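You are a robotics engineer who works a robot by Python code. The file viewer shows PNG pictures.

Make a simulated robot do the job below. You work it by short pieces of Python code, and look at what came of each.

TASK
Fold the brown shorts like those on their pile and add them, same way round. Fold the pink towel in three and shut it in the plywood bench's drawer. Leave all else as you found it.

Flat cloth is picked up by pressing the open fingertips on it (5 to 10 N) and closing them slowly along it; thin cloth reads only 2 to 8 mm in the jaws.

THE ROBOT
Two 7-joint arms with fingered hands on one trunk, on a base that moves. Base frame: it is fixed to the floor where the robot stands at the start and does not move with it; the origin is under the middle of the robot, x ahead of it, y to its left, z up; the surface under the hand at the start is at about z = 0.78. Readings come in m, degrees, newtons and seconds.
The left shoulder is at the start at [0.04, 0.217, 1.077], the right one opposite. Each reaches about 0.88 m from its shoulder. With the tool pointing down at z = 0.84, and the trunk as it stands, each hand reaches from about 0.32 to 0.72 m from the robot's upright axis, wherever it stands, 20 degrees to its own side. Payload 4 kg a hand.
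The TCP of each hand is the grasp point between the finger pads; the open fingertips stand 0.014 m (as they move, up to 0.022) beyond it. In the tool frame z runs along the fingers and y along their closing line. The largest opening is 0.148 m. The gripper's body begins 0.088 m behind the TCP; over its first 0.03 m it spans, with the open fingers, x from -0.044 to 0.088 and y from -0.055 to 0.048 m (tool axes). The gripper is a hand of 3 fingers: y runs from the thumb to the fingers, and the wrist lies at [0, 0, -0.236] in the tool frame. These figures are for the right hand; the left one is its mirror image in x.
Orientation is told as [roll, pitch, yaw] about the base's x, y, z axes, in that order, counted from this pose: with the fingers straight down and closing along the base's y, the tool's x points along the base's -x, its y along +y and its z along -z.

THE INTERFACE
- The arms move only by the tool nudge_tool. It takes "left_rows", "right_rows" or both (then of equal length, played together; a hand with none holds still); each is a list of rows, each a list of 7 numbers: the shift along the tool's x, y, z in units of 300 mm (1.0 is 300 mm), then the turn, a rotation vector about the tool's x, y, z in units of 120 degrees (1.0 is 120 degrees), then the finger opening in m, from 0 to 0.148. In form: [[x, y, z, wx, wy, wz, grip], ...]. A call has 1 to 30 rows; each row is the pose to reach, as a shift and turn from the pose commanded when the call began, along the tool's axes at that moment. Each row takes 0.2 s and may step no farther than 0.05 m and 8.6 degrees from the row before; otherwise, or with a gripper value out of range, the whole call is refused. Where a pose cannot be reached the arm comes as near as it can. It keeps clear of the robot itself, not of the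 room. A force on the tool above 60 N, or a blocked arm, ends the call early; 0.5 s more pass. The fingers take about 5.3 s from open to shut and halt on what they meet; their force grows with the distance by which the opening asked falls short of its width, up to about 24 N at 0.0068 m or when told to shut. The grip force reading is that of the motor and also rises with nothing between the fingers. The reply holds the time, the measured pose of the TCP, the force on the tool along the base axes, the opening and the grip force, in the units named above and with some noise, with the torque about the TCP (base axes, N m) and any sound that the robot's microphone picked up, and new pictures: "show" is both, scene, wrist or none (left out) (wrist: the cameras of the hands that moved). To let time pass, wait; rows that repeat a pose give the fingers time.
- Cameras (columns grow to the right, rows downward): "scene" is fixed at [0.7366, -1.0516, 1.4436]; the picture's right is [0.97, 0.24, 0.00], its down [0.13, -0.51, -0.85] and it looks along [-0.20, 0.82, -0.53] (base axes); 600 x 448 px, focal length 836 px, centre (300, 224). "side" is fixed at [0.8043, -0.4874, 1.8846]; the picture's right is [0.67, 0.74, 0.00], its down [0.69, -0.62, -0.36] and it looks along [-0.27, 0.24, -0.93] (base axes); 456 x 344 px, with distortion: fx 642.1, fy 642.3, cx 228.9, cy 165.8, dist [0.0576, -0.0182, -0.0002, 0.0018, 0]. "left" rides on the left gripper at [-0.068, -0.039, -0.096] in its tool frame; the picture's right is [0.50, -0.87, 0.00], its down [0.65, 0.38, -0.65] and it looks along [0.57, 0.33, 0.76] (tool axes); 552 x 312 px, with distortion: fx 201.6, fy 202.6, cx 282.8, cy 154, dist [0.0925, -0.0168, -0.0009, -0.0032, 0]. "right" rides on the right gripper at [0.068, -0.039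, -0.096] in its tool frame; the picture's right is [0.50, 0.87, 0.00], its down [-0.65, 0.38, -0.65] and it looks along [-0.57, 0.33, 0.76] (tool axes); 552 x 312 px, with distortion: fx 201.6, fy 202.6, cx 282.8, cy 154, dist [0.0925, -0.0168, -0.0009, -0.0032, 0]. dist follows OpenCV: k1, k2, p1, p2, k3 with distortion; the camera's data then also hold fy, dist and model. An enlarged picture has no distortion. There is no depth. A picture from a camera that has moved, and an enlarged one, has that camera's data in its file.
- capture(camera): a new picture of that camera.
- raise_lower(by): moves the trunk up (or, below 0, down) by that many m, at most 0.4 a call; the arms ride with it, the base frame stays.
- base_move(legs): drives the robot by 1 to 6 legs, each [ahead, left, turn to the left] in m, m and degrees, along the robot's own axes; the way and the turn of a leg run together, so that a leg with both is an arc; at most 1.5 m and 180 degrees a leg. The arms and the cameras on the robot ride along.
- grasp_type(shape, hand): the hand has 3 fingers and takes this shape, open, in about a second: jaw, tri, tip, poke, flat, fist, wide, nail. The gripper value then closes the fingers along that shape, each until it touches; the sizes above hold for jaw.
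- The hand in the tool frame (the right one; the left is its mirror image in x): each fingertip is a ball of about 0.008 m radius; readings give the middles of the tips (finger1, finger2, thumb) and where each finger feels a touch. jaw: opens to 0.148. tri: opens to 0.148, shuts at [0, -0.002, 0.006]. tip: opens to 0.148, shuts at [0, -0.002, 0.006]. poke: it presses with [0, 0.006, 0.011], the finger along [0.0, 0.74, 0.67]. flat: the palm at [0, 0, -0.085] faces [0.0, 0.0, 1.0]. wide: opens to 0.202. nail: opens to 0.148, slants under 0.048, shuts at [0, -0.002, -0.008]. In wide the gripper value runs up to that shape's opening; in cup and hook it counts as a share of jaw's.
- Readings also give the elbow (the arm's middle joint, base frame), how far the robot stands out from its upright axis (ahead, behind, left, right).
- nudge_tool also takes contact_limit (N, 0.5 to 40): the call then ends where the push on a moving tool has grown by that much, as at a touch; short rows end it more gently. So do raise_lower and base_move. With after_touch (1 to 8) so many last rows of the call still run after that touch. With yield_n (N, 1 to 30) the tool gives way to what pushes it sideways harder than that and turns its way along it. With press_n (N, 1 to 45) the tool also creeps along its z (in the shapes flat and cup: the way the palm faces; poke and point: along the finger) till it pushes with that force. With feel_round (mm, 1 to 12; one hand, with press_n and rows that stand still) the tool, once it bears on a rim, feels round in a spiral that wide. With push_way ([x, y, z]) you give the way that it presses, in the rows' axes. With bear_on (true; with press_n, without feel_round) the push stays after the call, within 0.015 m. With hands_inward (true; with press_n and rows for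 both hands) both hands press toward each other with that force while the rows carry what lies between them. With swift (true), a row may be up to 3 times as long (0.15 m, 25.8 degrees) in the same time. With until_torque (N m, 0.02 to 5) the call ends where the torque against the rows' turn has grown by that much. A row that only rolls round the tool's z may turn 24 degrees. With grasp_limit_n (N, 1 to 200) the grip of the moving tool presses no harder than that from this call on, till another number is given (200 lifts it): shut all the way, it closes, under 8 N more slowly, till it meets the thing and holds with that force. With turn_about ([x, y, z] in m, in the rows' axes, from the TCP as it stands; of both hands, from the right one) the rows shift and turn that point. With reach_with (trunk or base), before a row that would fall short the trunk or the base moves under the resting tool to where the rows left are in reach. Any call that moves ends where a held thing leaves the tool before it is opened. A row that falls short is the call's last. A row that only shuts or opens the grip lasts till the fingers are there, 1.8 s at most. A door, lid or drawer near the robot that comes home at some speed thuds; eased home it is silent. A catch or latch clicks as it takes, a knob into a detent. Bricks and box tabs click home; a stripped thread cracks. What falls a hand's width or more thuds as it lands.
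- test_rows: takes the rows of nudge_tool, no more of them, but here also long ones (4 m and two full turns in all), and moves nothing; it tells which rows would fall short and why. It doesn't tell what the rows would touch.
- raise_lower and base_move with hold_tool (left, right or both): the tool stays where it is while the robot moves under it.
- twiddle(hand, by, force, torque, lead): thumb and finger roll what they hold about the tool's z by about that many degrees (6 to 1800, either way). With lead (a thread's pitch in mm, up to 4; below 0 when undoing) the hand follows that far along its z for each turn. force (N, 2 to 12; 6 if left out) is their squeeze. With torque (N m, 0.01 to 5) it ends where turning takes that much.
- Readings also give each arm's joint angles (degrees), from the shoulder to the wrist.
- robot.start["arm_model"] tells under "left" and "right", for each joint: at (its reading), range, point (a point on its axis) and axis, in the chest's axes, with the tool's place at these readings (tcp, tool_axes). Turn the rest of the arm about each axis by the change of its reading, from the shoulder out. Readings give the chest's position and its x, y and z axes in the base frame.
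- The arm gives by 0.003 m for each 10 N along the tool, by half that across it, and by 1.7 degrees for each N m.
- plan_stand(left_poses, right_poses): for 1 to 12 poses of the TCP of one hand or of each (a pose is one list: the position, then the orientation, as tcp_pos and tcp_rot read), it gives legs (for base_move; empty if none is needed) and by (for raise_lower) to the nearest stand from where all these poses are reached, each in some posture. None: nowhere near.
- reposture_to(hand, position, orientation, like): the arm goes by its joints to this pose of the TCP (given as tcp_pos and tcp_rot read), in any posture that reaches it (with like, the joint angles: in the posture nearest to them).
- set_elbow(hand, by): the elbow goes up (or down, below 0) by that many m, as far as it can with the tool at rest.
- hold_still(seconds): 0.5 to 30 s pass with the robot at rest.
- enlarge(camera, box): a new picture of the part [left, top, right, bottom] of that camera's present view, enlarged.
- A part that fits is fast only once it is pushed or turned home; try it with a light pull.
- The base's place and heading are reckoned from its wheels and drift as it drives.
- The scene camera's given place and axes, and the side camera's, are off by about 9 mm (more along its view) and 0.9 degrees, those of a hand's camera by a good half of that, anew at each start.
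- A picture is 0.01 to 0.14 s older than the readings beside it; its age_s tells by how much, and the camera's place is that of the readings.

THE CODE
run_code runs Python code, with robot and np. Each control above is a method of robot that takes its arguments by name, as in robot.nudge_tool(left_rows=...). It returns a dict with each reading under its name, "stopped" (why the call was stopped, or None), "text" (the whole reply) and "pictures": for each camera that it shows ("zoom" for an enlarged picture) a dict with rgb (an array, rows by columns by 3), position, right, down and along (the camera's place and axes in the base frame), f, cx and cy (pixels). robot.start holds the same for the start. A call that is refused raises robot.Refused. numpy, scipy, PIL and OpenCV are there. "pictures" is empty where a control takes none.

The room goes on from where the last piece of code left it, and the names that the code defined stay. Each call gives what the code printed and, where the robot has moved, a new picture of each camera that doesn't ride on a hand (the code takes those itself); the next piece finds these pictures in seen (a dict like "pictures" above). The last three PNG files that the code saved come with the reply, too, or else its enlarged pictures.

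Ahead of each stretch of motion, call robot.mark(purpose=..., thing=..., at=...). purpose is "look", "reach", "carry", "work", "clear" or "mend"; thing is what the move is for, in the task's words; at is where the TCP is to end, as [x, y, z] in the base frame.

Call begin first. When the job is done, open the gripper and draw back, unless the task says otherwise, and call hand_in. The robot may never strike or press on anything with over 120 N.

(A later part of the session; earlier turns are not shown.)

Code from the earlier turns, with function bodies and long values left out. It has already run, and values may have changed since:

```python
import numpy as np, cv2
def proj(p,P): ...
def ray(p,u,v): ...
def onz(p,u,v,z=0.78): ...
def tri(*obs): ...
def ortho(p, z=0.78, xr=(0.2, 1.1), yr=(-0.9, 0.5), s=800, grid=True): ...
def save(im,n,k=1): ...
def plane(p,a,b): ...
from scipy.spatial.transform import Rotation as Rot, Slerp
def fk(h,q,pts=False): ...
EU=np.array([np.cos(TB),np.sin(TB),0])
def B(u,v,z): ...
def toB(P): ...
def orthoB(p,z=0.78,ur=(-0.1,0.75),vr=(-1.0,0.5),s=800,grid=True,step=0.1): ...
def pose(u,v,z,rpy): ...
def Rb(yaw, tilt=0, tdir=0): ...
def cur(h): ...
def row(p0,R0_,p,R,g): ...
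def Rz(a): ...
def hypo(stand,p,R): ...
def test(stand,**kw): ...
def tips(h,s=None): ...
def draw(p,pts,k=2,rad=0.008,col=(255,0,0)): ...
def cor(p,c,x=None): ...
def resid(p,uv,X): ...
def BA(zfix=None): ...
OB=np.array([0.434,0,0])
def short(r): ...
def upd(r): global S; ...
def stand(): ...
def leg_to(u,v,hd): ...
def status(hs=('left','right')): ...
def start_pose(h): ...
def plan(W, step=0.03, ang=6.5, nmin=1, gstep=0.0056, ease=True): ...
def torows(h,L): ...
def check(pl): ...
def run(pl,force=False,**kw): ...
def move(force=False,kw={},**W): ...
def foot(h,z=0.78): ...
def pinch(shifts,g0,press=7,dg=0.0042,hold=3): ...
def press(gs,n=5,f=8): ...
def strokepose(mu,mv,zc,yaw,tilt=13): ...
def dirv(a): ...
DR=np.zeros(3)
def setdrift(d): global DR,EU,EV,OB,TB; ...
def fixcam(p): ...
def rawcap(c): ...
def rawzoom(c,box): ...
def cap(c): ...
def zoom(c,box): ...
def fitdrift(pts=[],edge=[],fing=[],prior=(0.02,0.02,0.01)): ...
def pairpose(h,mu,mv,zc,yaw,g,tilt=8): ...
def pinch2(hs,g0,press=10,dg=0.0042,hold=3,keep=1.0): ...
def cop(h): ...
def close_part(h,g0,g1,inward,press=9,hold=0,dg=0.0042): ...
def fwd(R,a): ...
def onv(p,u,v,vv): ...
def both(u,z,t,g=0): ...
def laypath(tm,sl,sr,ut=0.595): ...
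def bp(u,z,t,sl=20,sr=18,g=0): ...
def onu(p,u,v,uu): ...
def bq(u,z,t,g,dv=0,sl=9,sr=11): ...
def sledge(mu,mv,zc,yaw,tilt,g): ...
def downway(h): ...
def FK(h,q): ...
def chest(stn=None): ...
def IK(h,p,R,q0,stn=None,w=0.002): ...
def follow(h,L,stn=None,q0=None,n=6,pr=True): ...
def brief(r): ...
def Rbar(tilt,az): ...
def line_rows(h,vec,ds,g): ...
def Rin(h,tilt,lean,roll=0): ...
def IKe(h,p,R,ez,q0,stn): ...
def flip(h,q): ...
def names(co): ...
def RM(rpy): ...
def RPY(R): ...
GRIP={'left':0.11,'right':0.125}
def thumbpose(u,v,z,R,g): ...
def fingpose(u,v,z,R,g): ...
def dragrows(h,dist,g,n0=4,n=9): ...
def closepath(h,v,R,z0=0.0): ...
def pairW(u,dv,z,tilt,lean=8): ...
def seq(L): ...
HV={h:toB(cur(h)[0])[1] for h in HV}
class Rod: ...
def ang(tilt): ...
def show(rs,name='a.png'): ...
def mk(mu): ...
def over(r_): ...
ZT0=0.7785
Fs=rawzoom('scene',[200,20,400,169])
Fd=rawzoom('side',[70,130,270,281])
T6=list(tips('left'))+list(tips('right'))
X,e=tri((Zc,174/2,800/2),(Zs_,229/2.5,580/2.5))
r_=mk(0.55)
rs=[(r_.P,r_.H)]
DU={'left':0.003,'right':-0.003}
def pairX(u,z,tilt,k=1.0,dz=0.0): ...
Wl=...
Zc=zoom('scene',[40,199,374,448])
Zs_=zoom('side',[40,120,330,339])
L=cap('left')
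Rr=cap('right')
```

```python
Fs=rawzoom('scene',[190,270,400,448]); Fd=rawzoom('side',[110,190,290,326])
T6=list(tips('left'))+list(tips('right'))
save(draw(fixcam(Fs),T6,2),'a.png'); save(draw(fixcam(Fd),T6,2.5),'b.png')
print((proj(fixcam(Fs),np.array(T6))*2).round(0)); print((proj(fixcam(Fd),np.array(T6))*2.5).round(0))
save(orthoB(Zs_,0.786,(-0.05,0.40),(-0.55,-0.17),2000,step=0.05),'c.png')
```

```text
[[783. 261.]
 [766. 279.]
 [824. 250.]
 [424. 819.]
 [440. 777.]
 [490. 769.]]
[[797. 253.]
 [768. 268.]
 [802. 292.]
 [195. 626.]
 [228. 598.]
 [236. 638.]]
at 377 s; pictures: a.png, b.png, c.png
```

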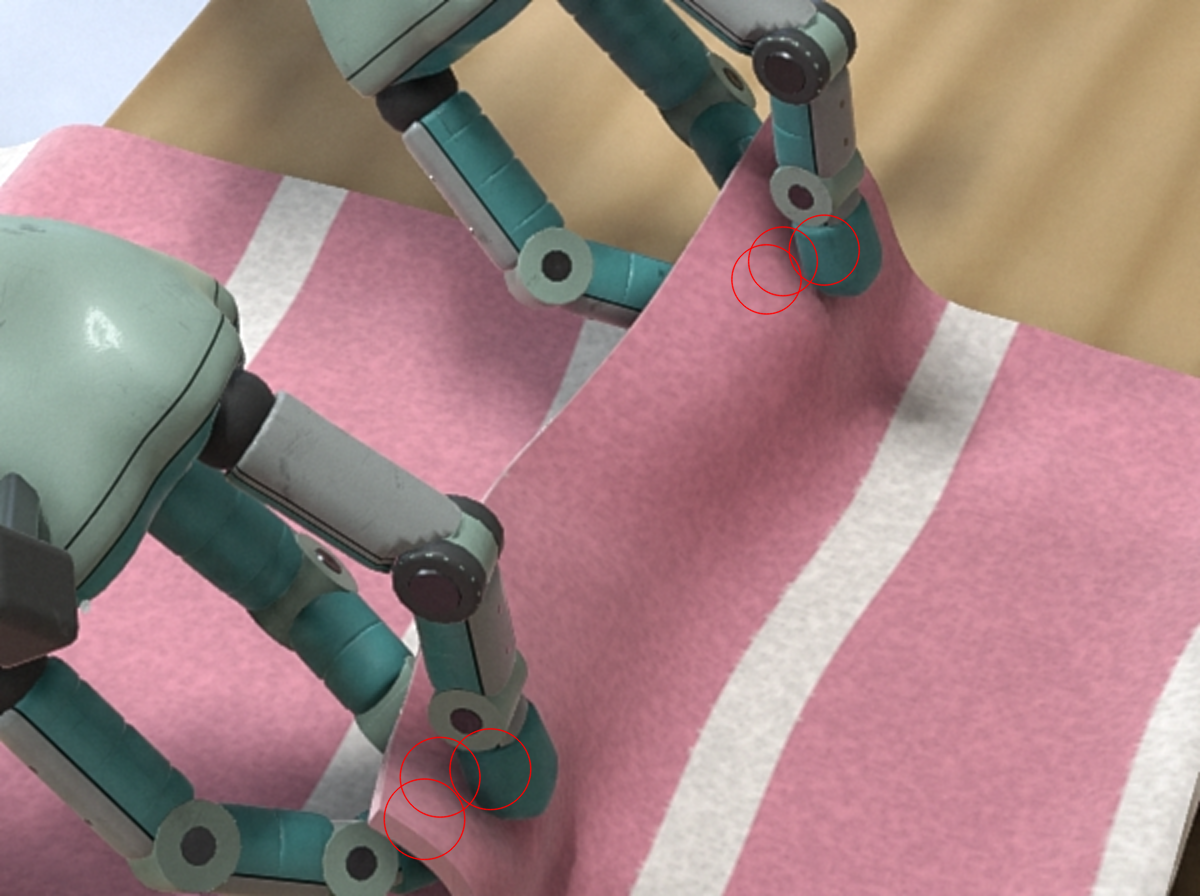

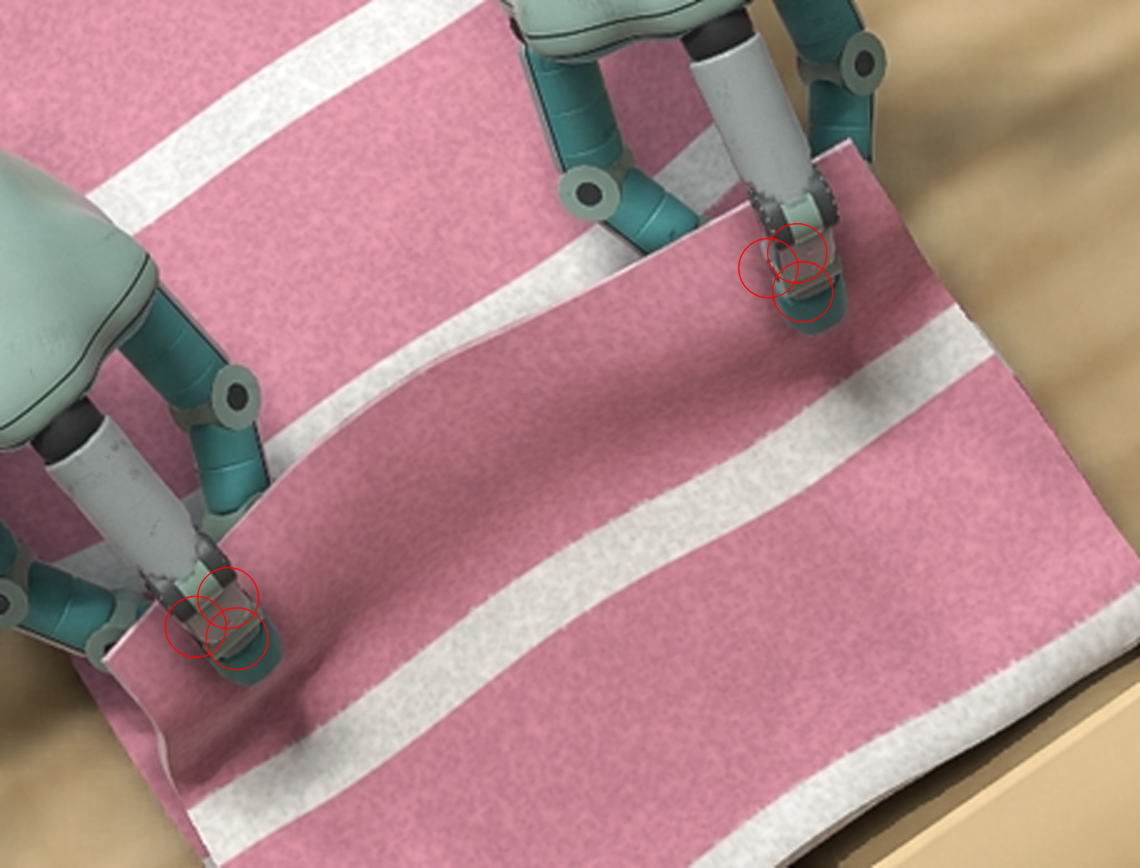

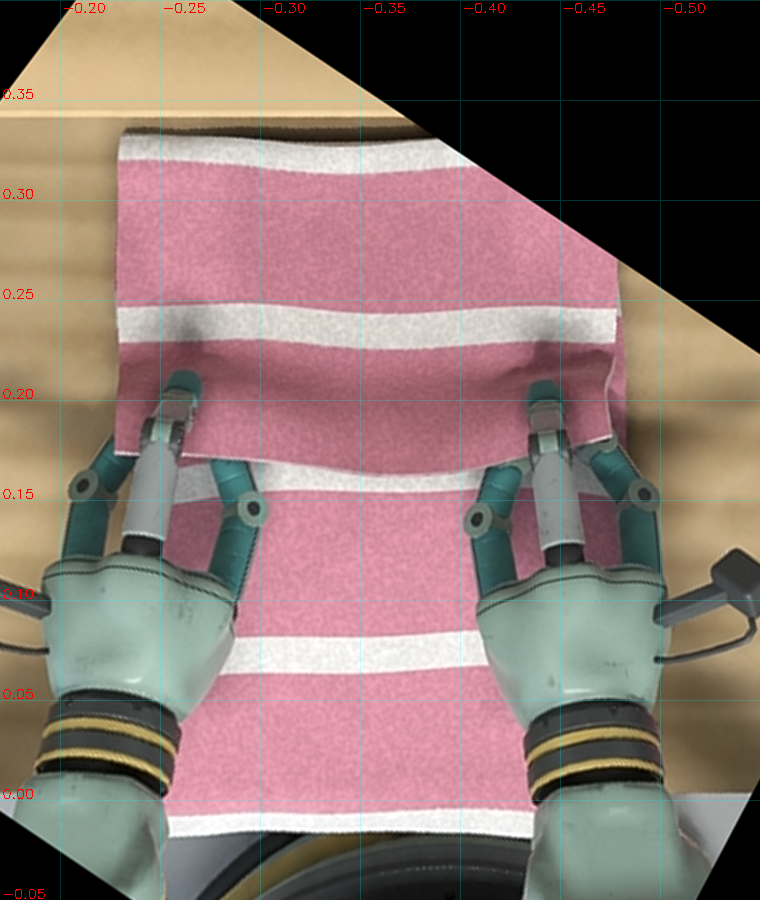

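```python
setdrift(DR+np.array([-0.003,0,0])); CMD={'left':None,'right':None}
UA={'left':0.185,'right':0.178}
RA={h:Rin(h,50,8) for h in HV}
r=move(**{h:[(B(UA[h],HV[h]-0.002,0.801),RA[h],0.0)] for h in HV},step=0.008)
status()
robot.mark(purpose='clear',thing="the pink towel's first third",at=[float(x) for x in B(0.07,HV['left'],0.84)])
r=move(**{h:[fingpose(UA[h]+0.001,HV[h]-0.002,0.795,RA[h],0.032),fingpose(0.135,HV[h],0.796,RA[h],0.05),fingpose(0.06,HV[h],0.815,Rin(h,55,7),0.065)] for h in HV},step=0.018)
status()
Zc=zoom('scene',[120,199,454,448]); Zs_=zoom('side',[40,120,330,339])
save(Zc['rgb'],'a.png',2); save(orthoB(Zs_,0.786,(-0.05,0.40),(-0.55,-0.17),2000,step=0.05),'b.png')
L=cap('left'); Rr=cap('right'); save(np.vstack([L['rgb'],Rr['rgb']]),'c.png',2)
```

```text
stopped None t 378.8 stand [-0.532 -0.373 -0.056] chest z 1.076
left [ 0.185 -0.27   0.801] [-49.9, 0.0, 72.5] F [2.1, 1.1, 1.8] gap 0.0198 gf 24.1 q [63.9, 25.0, -69.1, 86.4, 47.8, -75.8, -104.0] elb [-0.177 -0.031  0.935]
right [ 0.179 -0.446  0.8  ] [-50.1, -0.1, 88.7] F [2.0, 0.3, 0.9] gap 0.0104 gf 10.2 q [62.2, 19.9, -67.1, 85.7, 45.7, -79.5, -102.7] elb [-0.174 -0.692  0.923]
stopped None t 382.4 stand [-0.532 -0.373 -0.056] chest z 1.0753
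left [ 0.067 -0.269  0.836] [-55.0, 0.0, 73.6] F [2.2, 0.5, 1.5] gap 0.064 gf 0.1 q [56.9, 32.6, -67.2, 119.1, 47.0, -101.2, -82.4] elb [-0.213  0.013  0.91 ]
right [ 0.068 -0.443  0.834] [-55.1, 0.0, 87.6] F [2.4, 0.4, 0.9] gap 0.064 gf 0.1 q [55.0, 25.0, -65.3, 116.1, 45.8, -105.9, -82.7] elb [-0.205 -0.722  0.89 ]
at 382 s; pictures: scene, side, a.png, b.png, c.png
```

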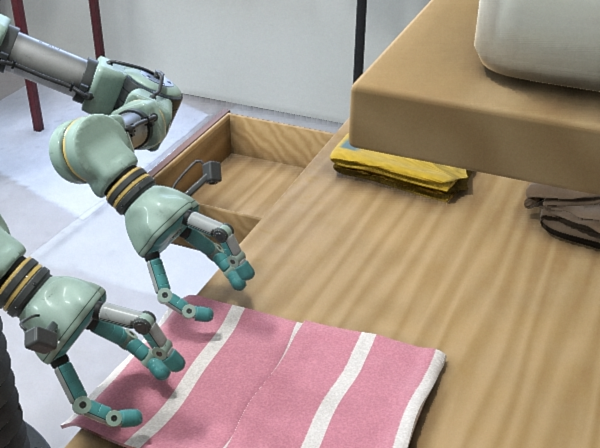

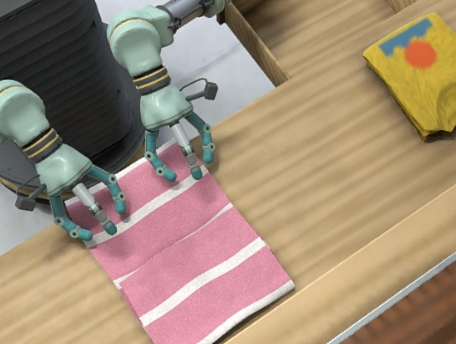

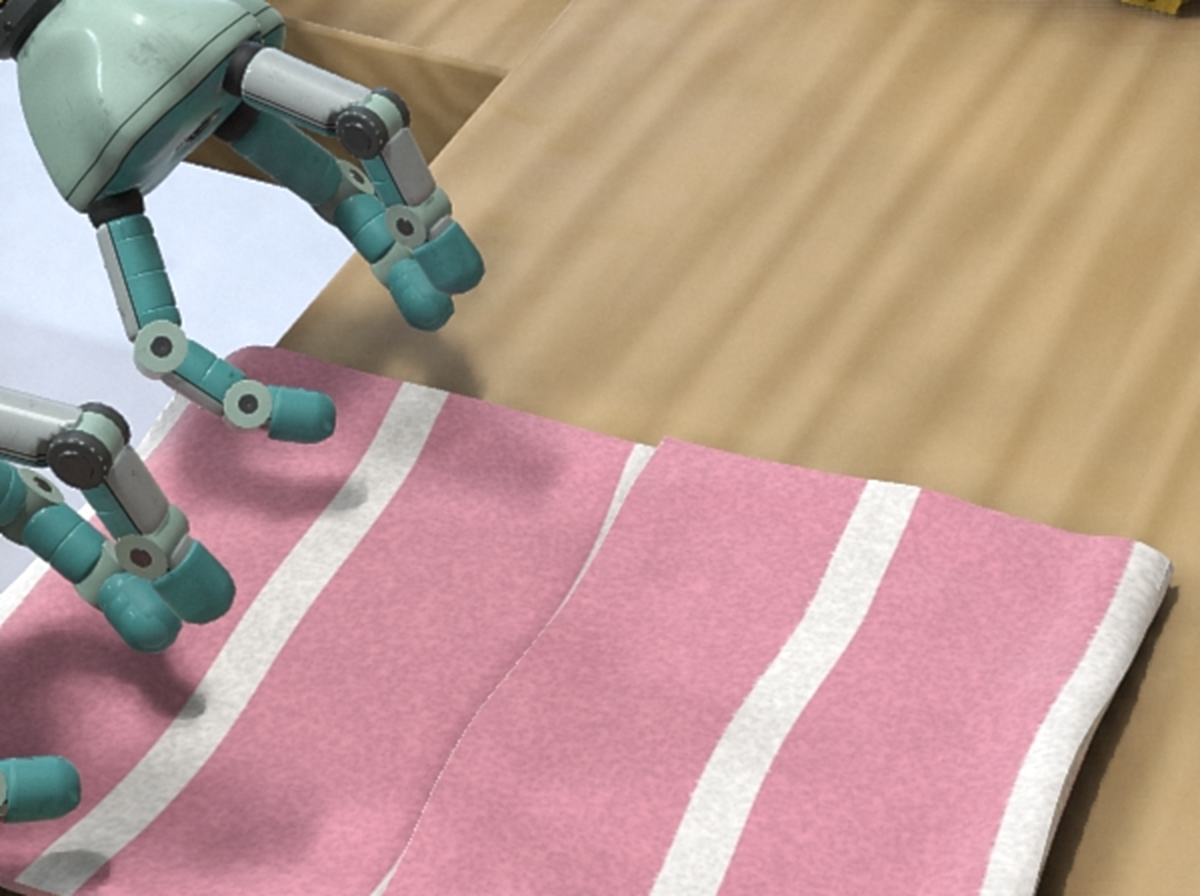

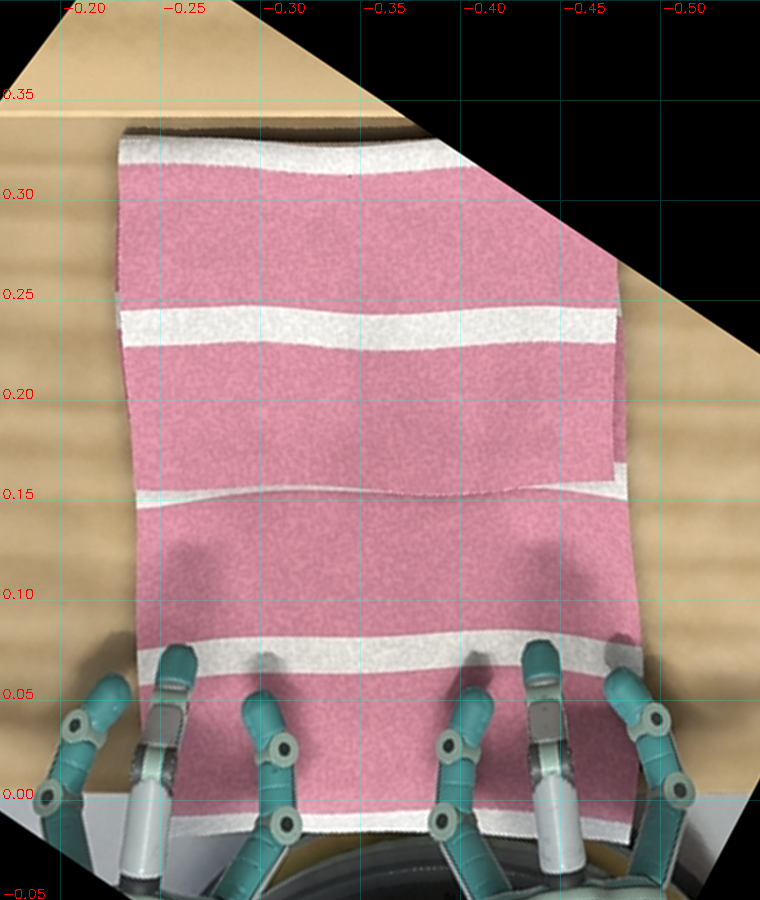

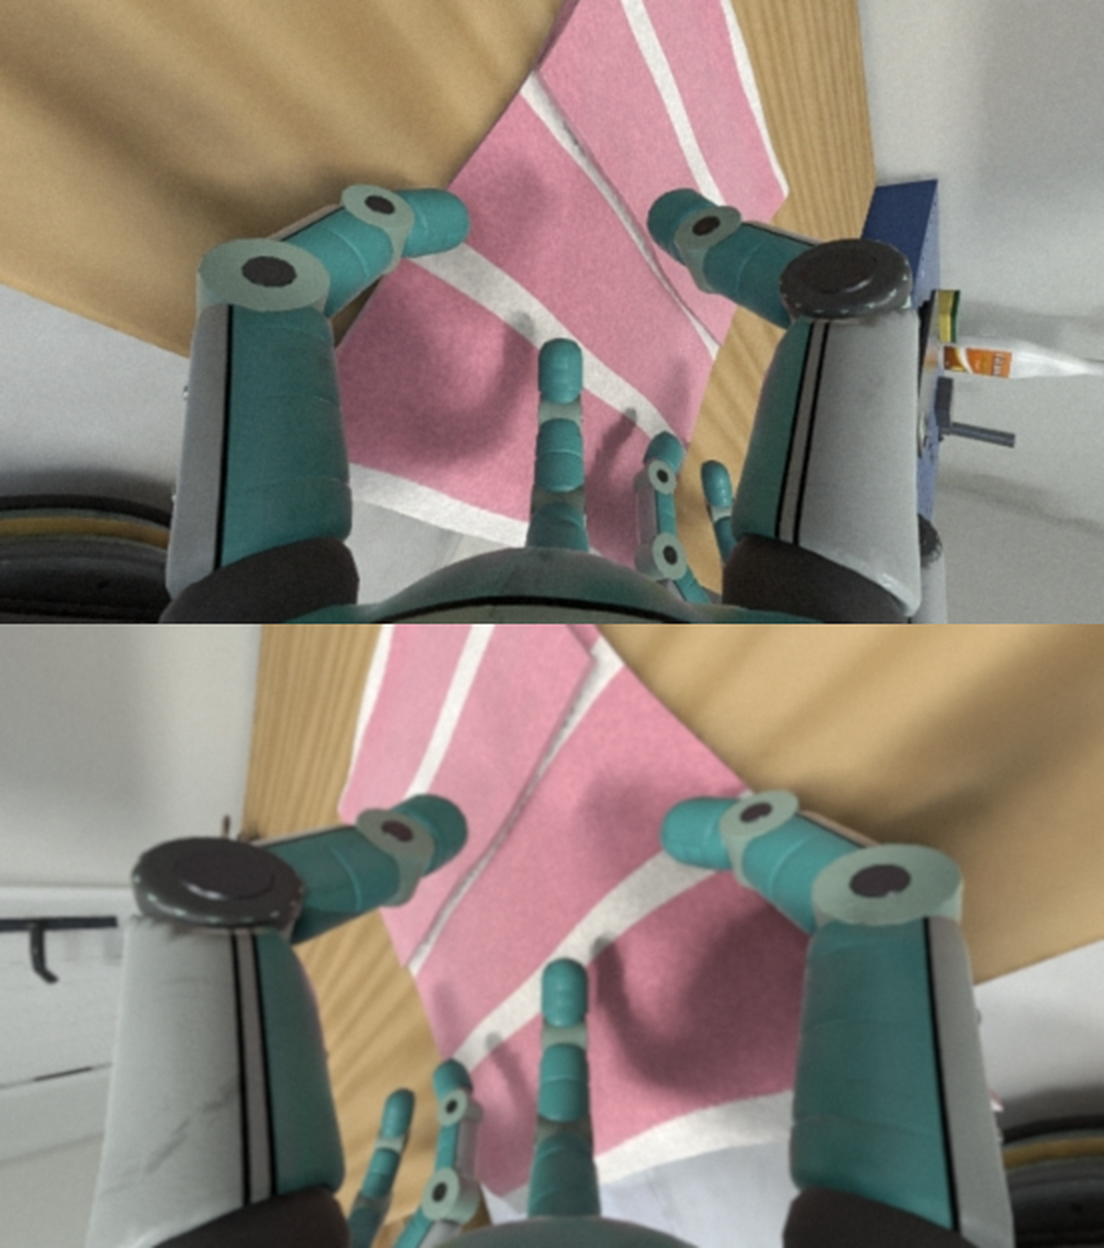

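```python
HV={'left':-0.3605+0.088,'right':-0.3605-0.088}
RE={h:Rin(h,72,6) for h in HV}
Wd={h:[fingpose(-0.035,HV[h],0.808,Rin(h,60,7),0.075),fingpose(-0.056,HV[h],0.765,Rin(h,66,6),0.078),fingpose(-0.04,HV[h],0.739,RE[h],0.078),fingpose(-0.014,HV[h],0.738,RE[h],0.078)] for h in HV}
robot.mark(purpose='reach',thing="the pink towel's other end",at=[float(x) for x in B(-0.012,HV['left'],0.788)])
r=move(**Wd,step=0.02); status()
for h in HV: print(h,[toB(t).round(4) for t in tips(h)])
Za_=zoom('left',[130,0,430,280]); Zb_=zoom('right',[130,0,430,280]); save(Za_['rgb'],'a.png',2); save(Zb_['rgb'],'b.png',2)
Zc=zoom('scene',[0,239,280,448]); save(draw(Zc,list(tips('left'))+list(tips('right')),2),'c.png')
```

```text
stopped None t 385.5 stand [-0.532 -0.373 -0.056] chest z 1.0753
left [-0.013 -0.273  0.762] [-71.7, 0.0, 74.8] F [1.9, -0.4, 2.0] gap 0.0773 gf 0.1 q [42.4, 35.2, -84.6, 125.1, 4.7, -99.5, -65.1] elb [-0.274  0.027  0.845]
right [-0.012 -0.448  0.761] [-72.3, -0.1, 86.6] F [2.7, 0.9, 1.5] gap 0.0773 gf 0.1 q [41.9, 30.0, -84.5, 122.4, 4.1, -100.9, -65.9] elb [-0.269 -0.749  0.831]
left [array([-0.009, -0.233,  0.739]), array([-0.018, -0.313,  0.739]), array([ 0.008, -0.275,  0.805])]
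right [array([-0.009, -0.488,  0.737]), array([-0.017, -0.408,  0.737]), array([ 0.008, -0.446,  0.804])]
at 386 s; pictures: scene, side, a.png, b.png, c.png
```

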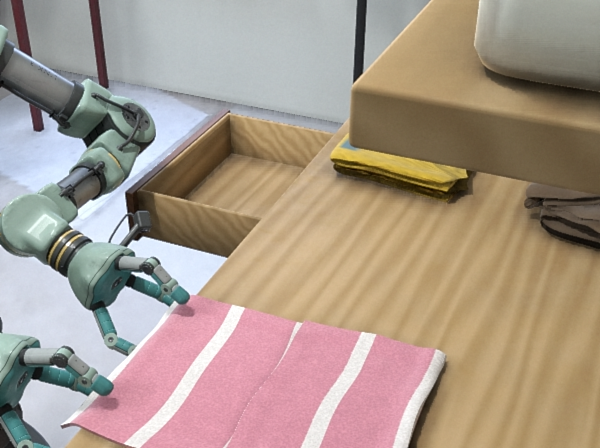

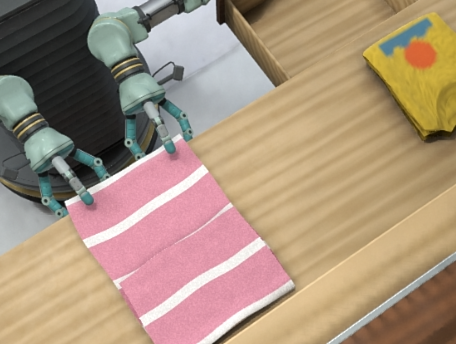

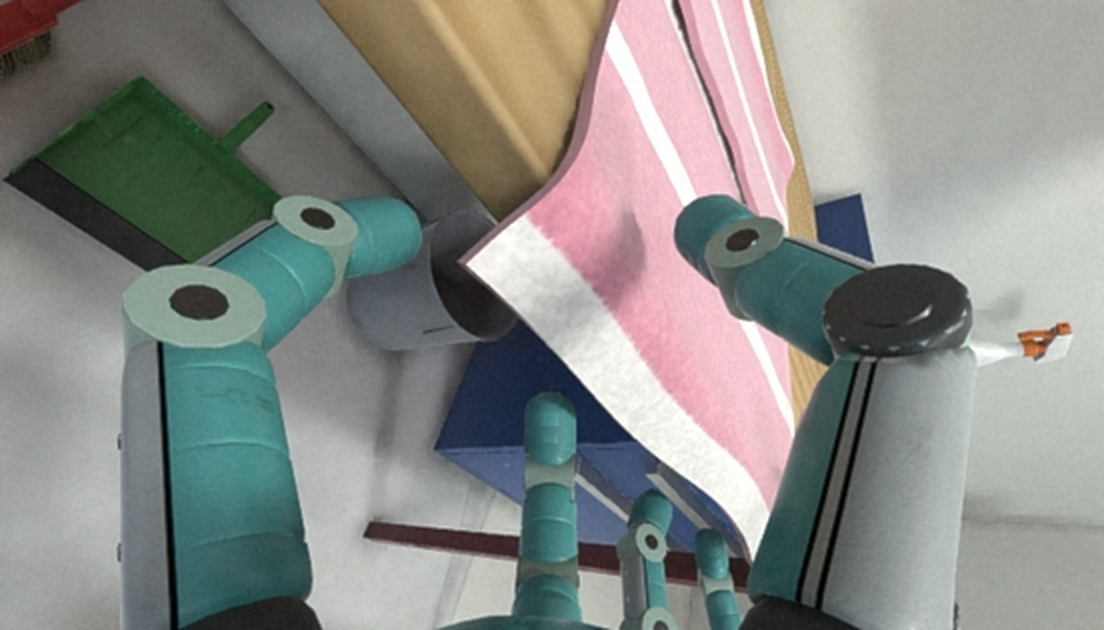

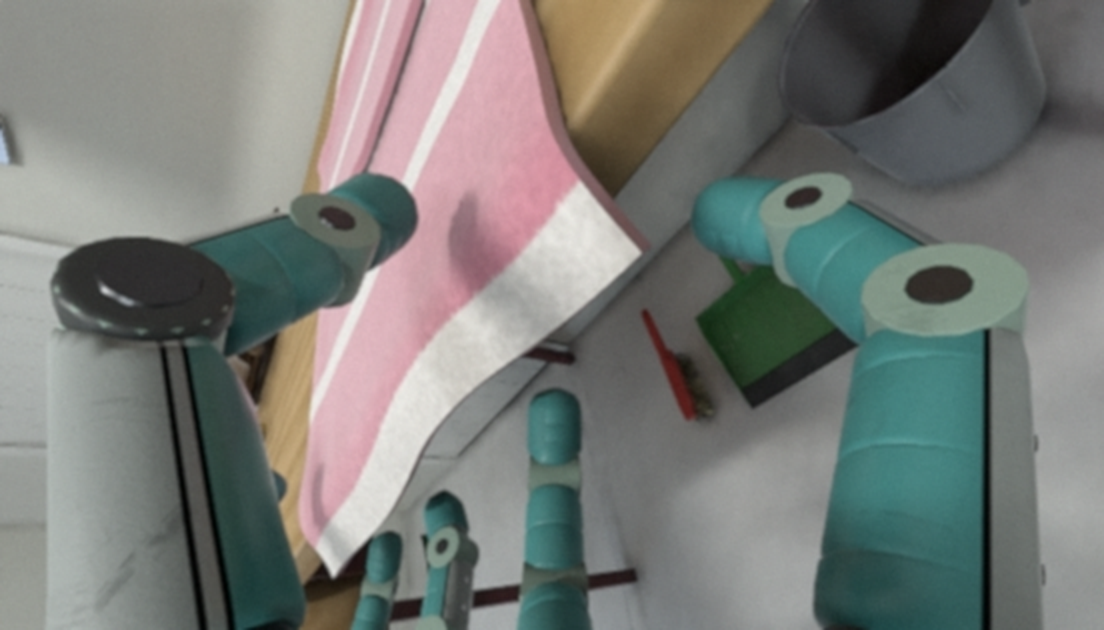

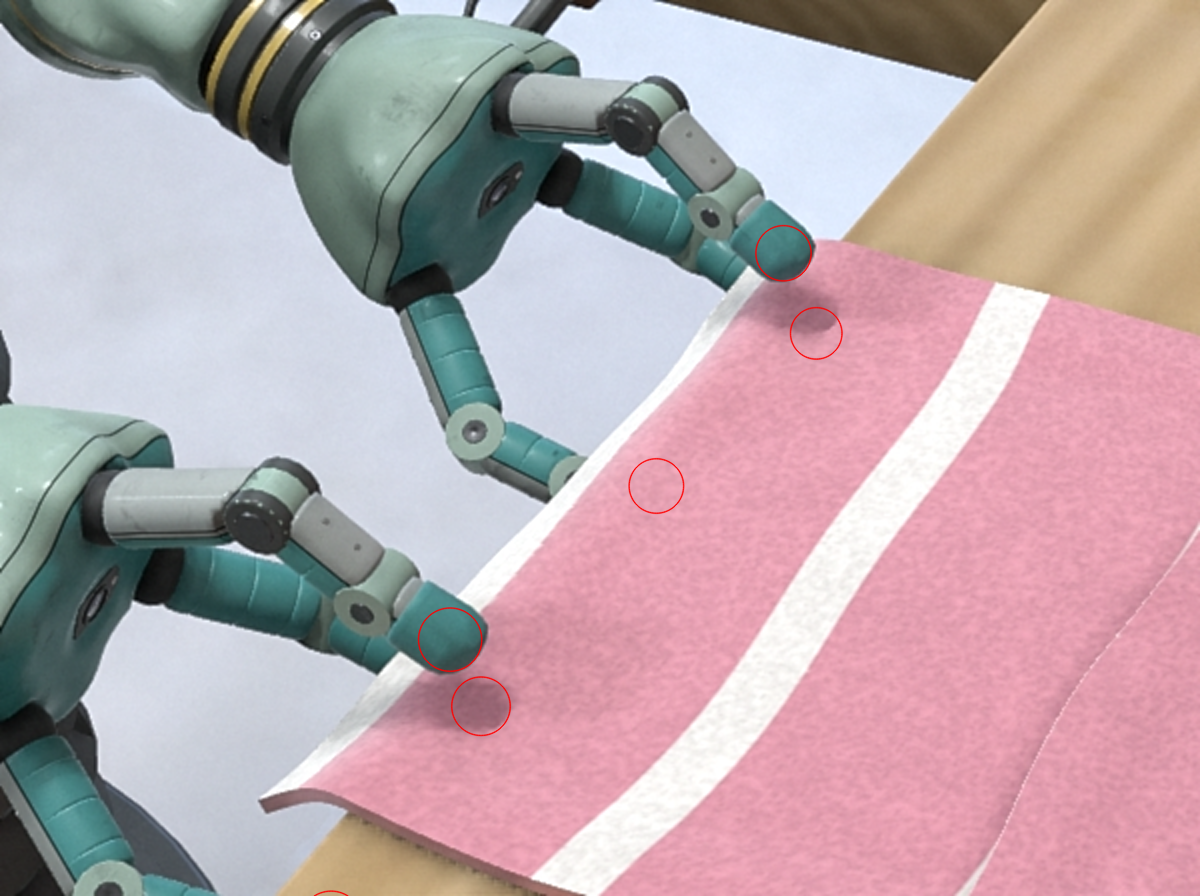

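```python
Wd={h:[fingpose(-0.013,HV[h],0.754,RE[h],0.055),fingpose(-0.011,HV[h],0.771,RE[h],0.03),fingpose(-0.008,HV[h],0.783,RE[h],0.012),fingpose(-0.006,HV[h],0.788,RE[h],0.0)] for h in HV}
r=move(**Wd,ease=False)
r=upd(robot.nudge_tool(left_rows=[[0,0,0,0,0,0,0.0]]*2,right_rows=[[0,0,0,0,0,0,0.0]]*2))
status()
for h in HV: print(h,[toB(t).round(4) for t in tips(h)])
Za_=zoom('left',[170,0,430,280]); Zb_=zoom('right',[130,0,390,280]); save(np.vstack([Za_['rgb'],Zb_['rgb']]),'a.png',1.8)
Zs_=zoom('side',[40,120,330,339]); save(orthoB(Zs_,0.79,(-0.07,0.40),(-0.55,-0.17),2000,step=0.05),'b.png')
Zc=zoom('scene',[0,239,280,448]); save(Zc['rgb'],'c.png',2)
```

```text
stopped None t 389.5 stand [-0.532 -0.373 -0.056] chest z 1.0753
left [-0.011 -0.273  0.793] [-71.7, 0.0, 74.8] F [1.5, -0.7, 2.5] gap 0.0076 gf 24.3 q [43.8, 35.2, -81.3, 129.1, 10.2, -103.2, -67.5] elb [-0.268  0.027  0.851]
right [-0.009 -0.449  0.792] [-72.3, -0.1, 86.5] F [3.1, 1.1, 1.0] gap 0.0179 gf 23.8 q [43.2, 29.9, -81.1, 126.4, 9.4, -104.6, -68.5] elb [-0.262 -0.749  0.838]
left [array([-0.009, -0.27 ,  0.788]), array([-0.009, -0.28 ,  0.788]), array([-0.004, -0.274,  0.801])]
right [array([-0.008, -0.456,  0.787]), array([-0.01 , -0.445,  0.789]), array([-0.004, -0.449,  0.802])]
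at 390 s; pictures: scene, side, a.png, b.png, c.png
```

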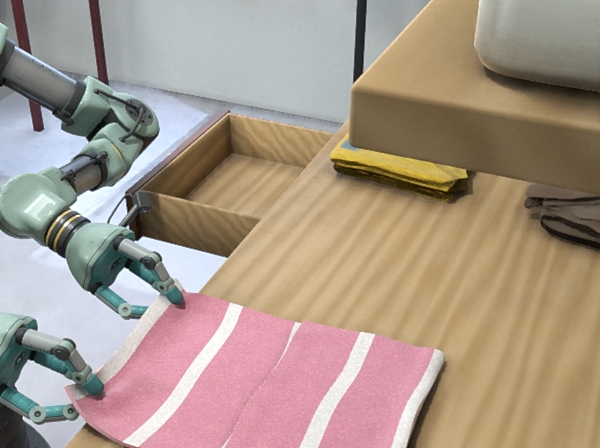

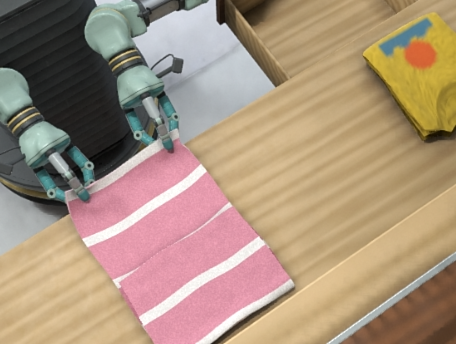

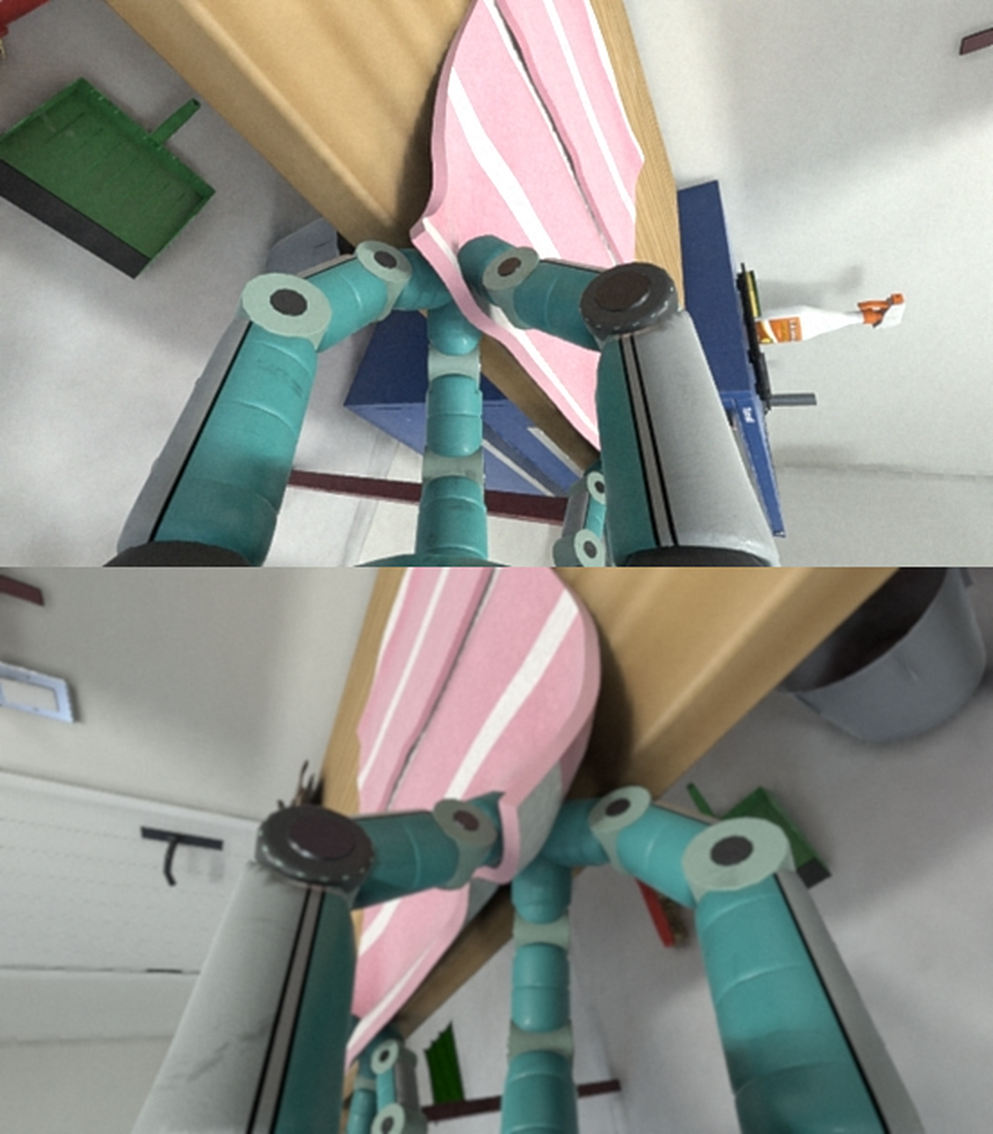

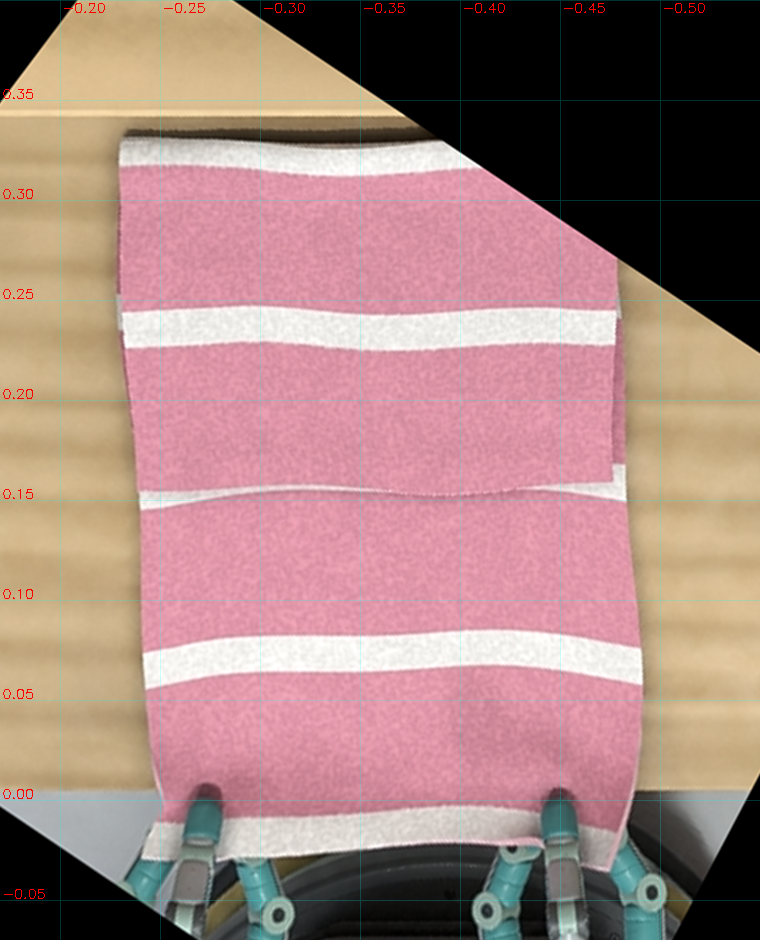

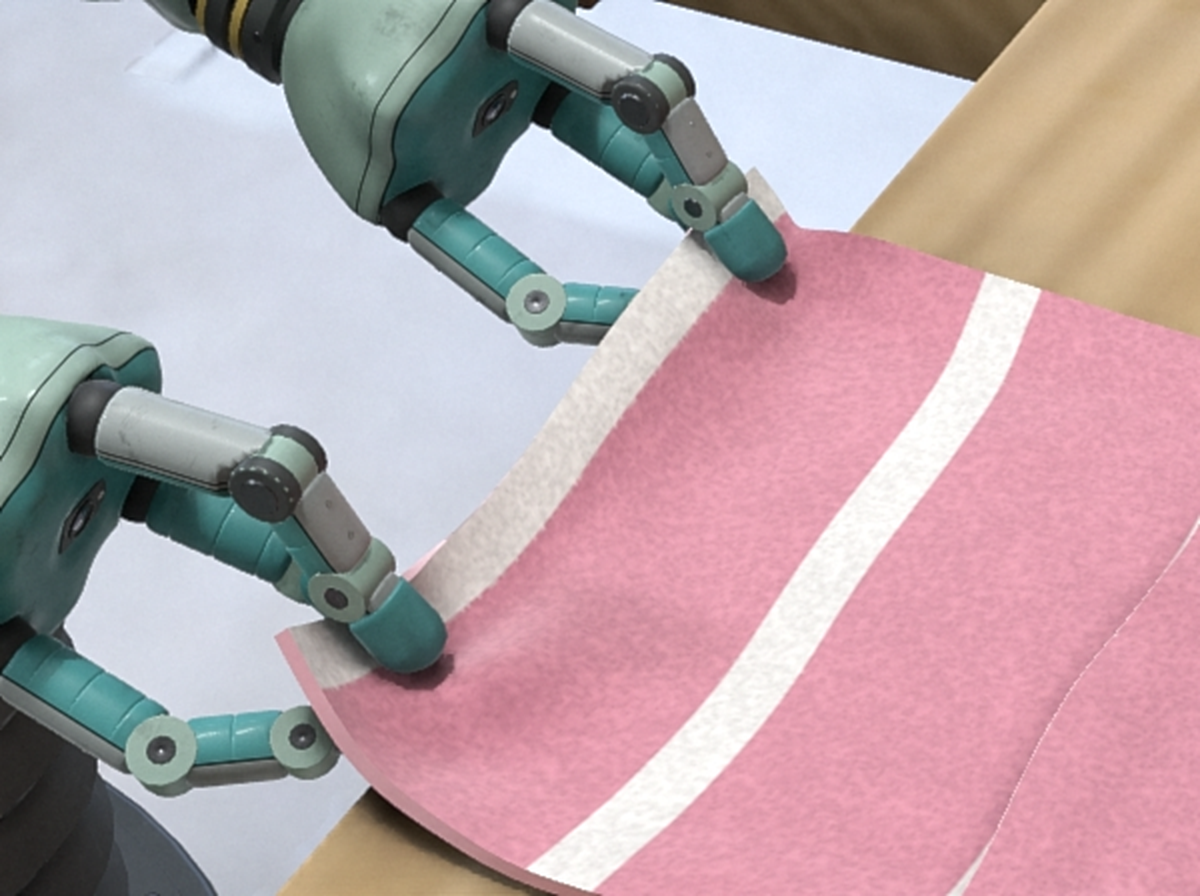

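```python
for h in HV: GRIP[h]=0.0
def Rv(h,tilt,side=8):
    # hand square to the bench, leaning forward by tilt, wrist leaning outward by side
    s=1 if h=='right' else -1
    return Rot.from_rotvec(EU*np.radians(s*side)).as_matrix()@Rb(90,tilt,0)
print(toB(OB+Rv('right',0)[:,2]).round(3))
def pairV(u,z,tilt,dv=0.0,side=5): return {h:(B(u,HV[h]+dv,z),Rv(h,tilt,side),0.0) for h in HV}
W1_=seq([pairV(-0.05,0.805,55,0,4),pairV(-0.115,0.818,32),pairV(-0.18,0.83,14)])
W2_=seq([pairV(-0.14,0.895,12),pairV(-0.04,0.94,6),pairV(0.055,0.90,0,0.003),pairV(0.10,0.835,-4,0.004),pairV(0.11,0.81,-4,0.004)])
r=test(None,**{h:[(p,R) for p,R,g in W1_[h]+W2_[h]] for h in HV}); print(brief(r), r['text'][:300])
o=follow('left',[(p,R) for p,R,g in W1_['left']+W2_['left']])
```

```text
[ 0.     0.139 -0.99 ]
OK every row is in reach
left fingertips at the last pose, as now bent (base frame): [[0.498, -0.295, 0.808], [0.497, -0.305, 0.808], [0.512, -0.301, 0.806]]
right fingertips at the last pose, as now bent (base frame): [[0.467, -0.477, 0.809], [0.47, -0.467, 0.81], [0.484, -0.474, 0.807]]
   [-0.05 -0.27  0.8 ] q [  39.   28.  -64.  137.   45. -130.  -63.] err 0.000 0.0 elb [-0.27 -0.01  0.83]
   [-0.11 -0.27  0.82] q [  56.   30.  -66.  143.  104. -153.  -26.] err 0.000 0.0 elb [-0.21 -0.    0.9 ]
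   [-0.18 -0.27  0.83] q [  70.   31.  -72.  143.  122. -136.  -24.] err 0.002 0.2 elb [-0.18  0.01  0.98]
   [-0.14 -0.27  0.9 ] q [  80.   32.  -66.  133.  133. -135.  -32.] err 0.000 0.0 elb [-0.17  0.01  1.03]
   [-0.04 -0.27  0.94] q [  83.   27.  -62.  104.  141. -141.  -50.] err 0.000 0.0 elb [-0.15 -0.02  1.05]
   [ 0.06 -0.27  0.9 ] q [  78.   16.  -54.   73.  132. -149.  -70.] err 0.000 0.0 elb [-0.14 -0.08  1.02]
   [ 0.1  -0.27  0.84] q [  74.    5.  -42.   48.  108. -143.  -94.] err 0.000 0.0 elb [-0.13 -0.14  1.  ]
   [ 0.11 -0.27  0.81] q [  74.    3.  -41.   41.   98. -135. -104.] err 0.000 0.0 elb [-0.13 -0.16  1.  ]
at 390 s; pictures: scene, side
```

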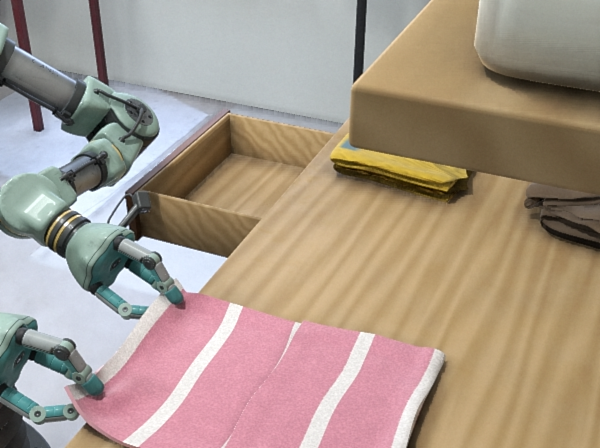

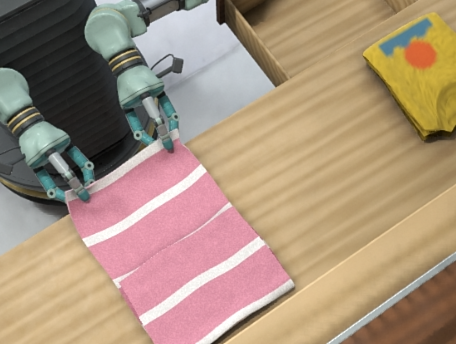

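```python
W1_=seq([pairV(-0.025,0.803,50,0,5),pairV(-0.06,0.812,28,0,7),pairV(-0.12,0.822,12,0,7),pairV(-0.18,0.83,5,0,7)])
pl=plan(W1_,step=0.02,ang=5); print(brief(check(pl)))
o=follow('left',[(p,R) for p,R,g in pl['left'][::2]],n=2)
Zc=zoom('scene',[0,40,260,234]); save(Zc['rgb'],'a.png',1.6)
```

```text
OK
   [-0.01 -0.27  0.79] q [  44.   35.  -80.  129.   15. -104.  -68.] err 0.000 0.0 elb [-0.26  0.03  0.85]
   [-0.01 -0.27  0.8 ] q [  45.   33.  -75.  131.   27. -110.  -68.] err 0.000 0.0 elb [-0.26  0.02  0.85]
   [-0.02 -0.27  0.8 ] q [  46.   31.  -69.  132.   43. -118.  -65.] err 0.000 0.0 elb [-0.25  0.01  0.86]
   [-0.03 -0.27  0.8 ] q [  48.   30.  -64.  132.   62. -127.  -60.] err 0.000 0.0 elb [-0.23  0.    0.87]
   [-0.05 -0.27  0.81] q [  54.   31.  -63.  131.   82. -130.  -54.] err 0.000 0.0 elb [-0.22  0.01  0.9 ]
   [-0.07 -0.27  0.81] q [  61.   32.  -64.  129.   98. -130.  -50.] err 0.000 0.0 elb [-0.2   0.01  0.93]
   [-0.11 -0.27  0.82] q [  66.   33.  -67.  130.  112. -129.  -46.] err 0.000 0.0 elb [-0.19  0.02  0.96]
   [-0.14 -0.27  0.83] q [  69.   34.  -69.  133.  118. -127.  -42.] err 0.000 0.0 elb [-0.19  0.02  0.97]
   [-0.17 -0.27  0.83] q [  71.   34.  -70.  136.  122. -126.  -39.] err 0.000 0.0 elb [-0.19  0.02  0.98]
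at 390 s; pictures: scene, side, a.png
```

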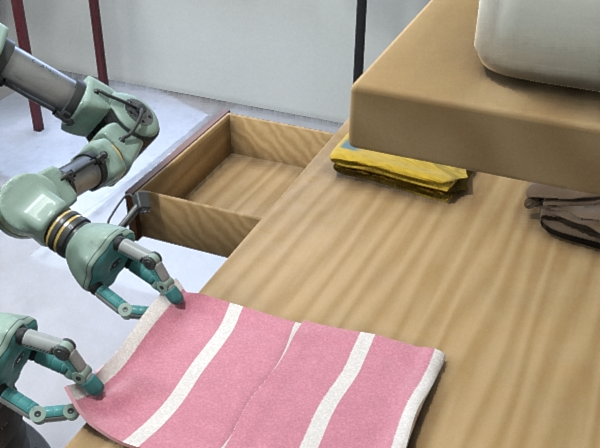

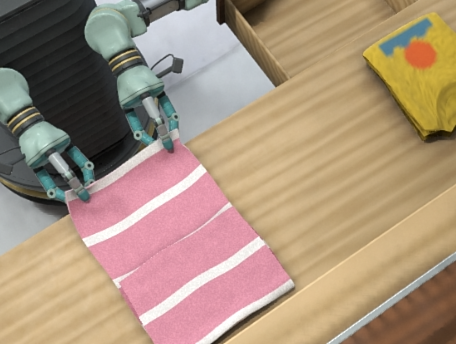

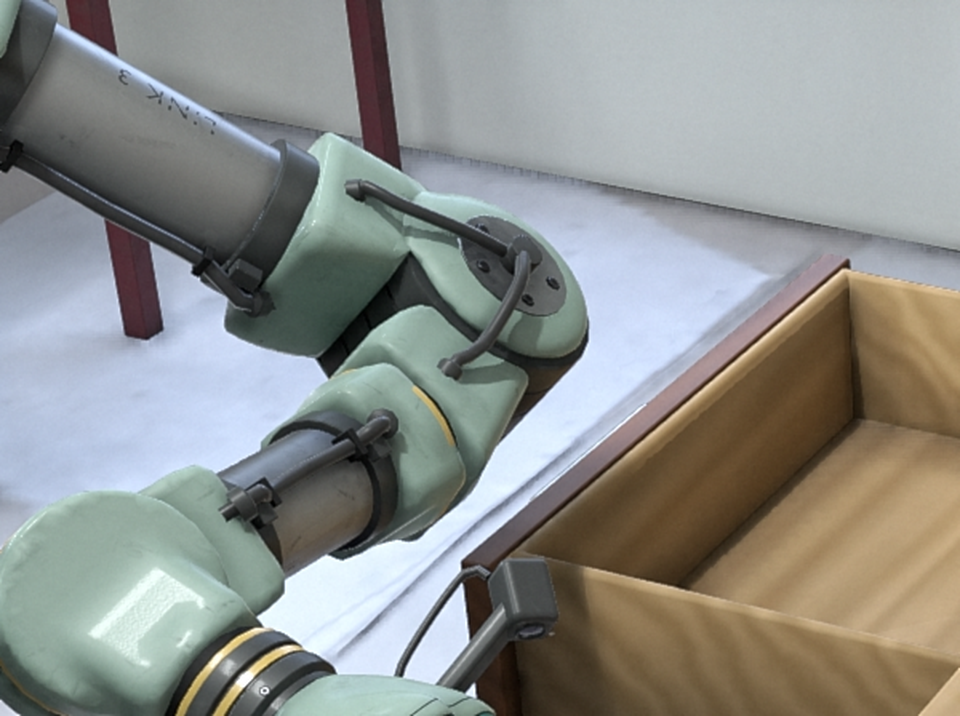

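```python
robot.mark(purpose='work',thing='the pink towel',at=[float(x) for x in W1_['left'][-1][0]])
r=run(pl); status()
Zs_=zoom('side',[10,60,300,279]); save(Zs_['rgb'],'a.png',2.4); save(orthoB(Zs_,0.787,(-0.2,0.22),(-0.55,-0.17),2000,step=0.05),'b.png')
Zc=zoom('scene',[0,199,334,448]); save(Zc['rgb'],'c.png',2)
```

```text
stopped None t 393.7 stand [-0.532 -0.373 -0.056] chest z 1.076
left [-0.18  -0.273  0.83 ] [-4.9, 7.2, 80.8] F [1.3, -0.3, 1.0] gap 0.0074 gf 23.9 q [70.2, 34.1, -68.8, 138.1, 125.3, -128.2, -34.9] elb [-0.187  0.022  0.979]
right [-0.179 -0.449  0.828] [-5.2, -6.8, 80.5] F [0.6, 0.3, -0.1] gap 0.0179 gf 24.1 q [70.0, 27.9, -69.8, 135.6, 125.6, -131.5, -30.4] elb [-0.174 -0.739  0.972]
at 394 s; pictures: scene, side, a.png, b.png, c.png
```

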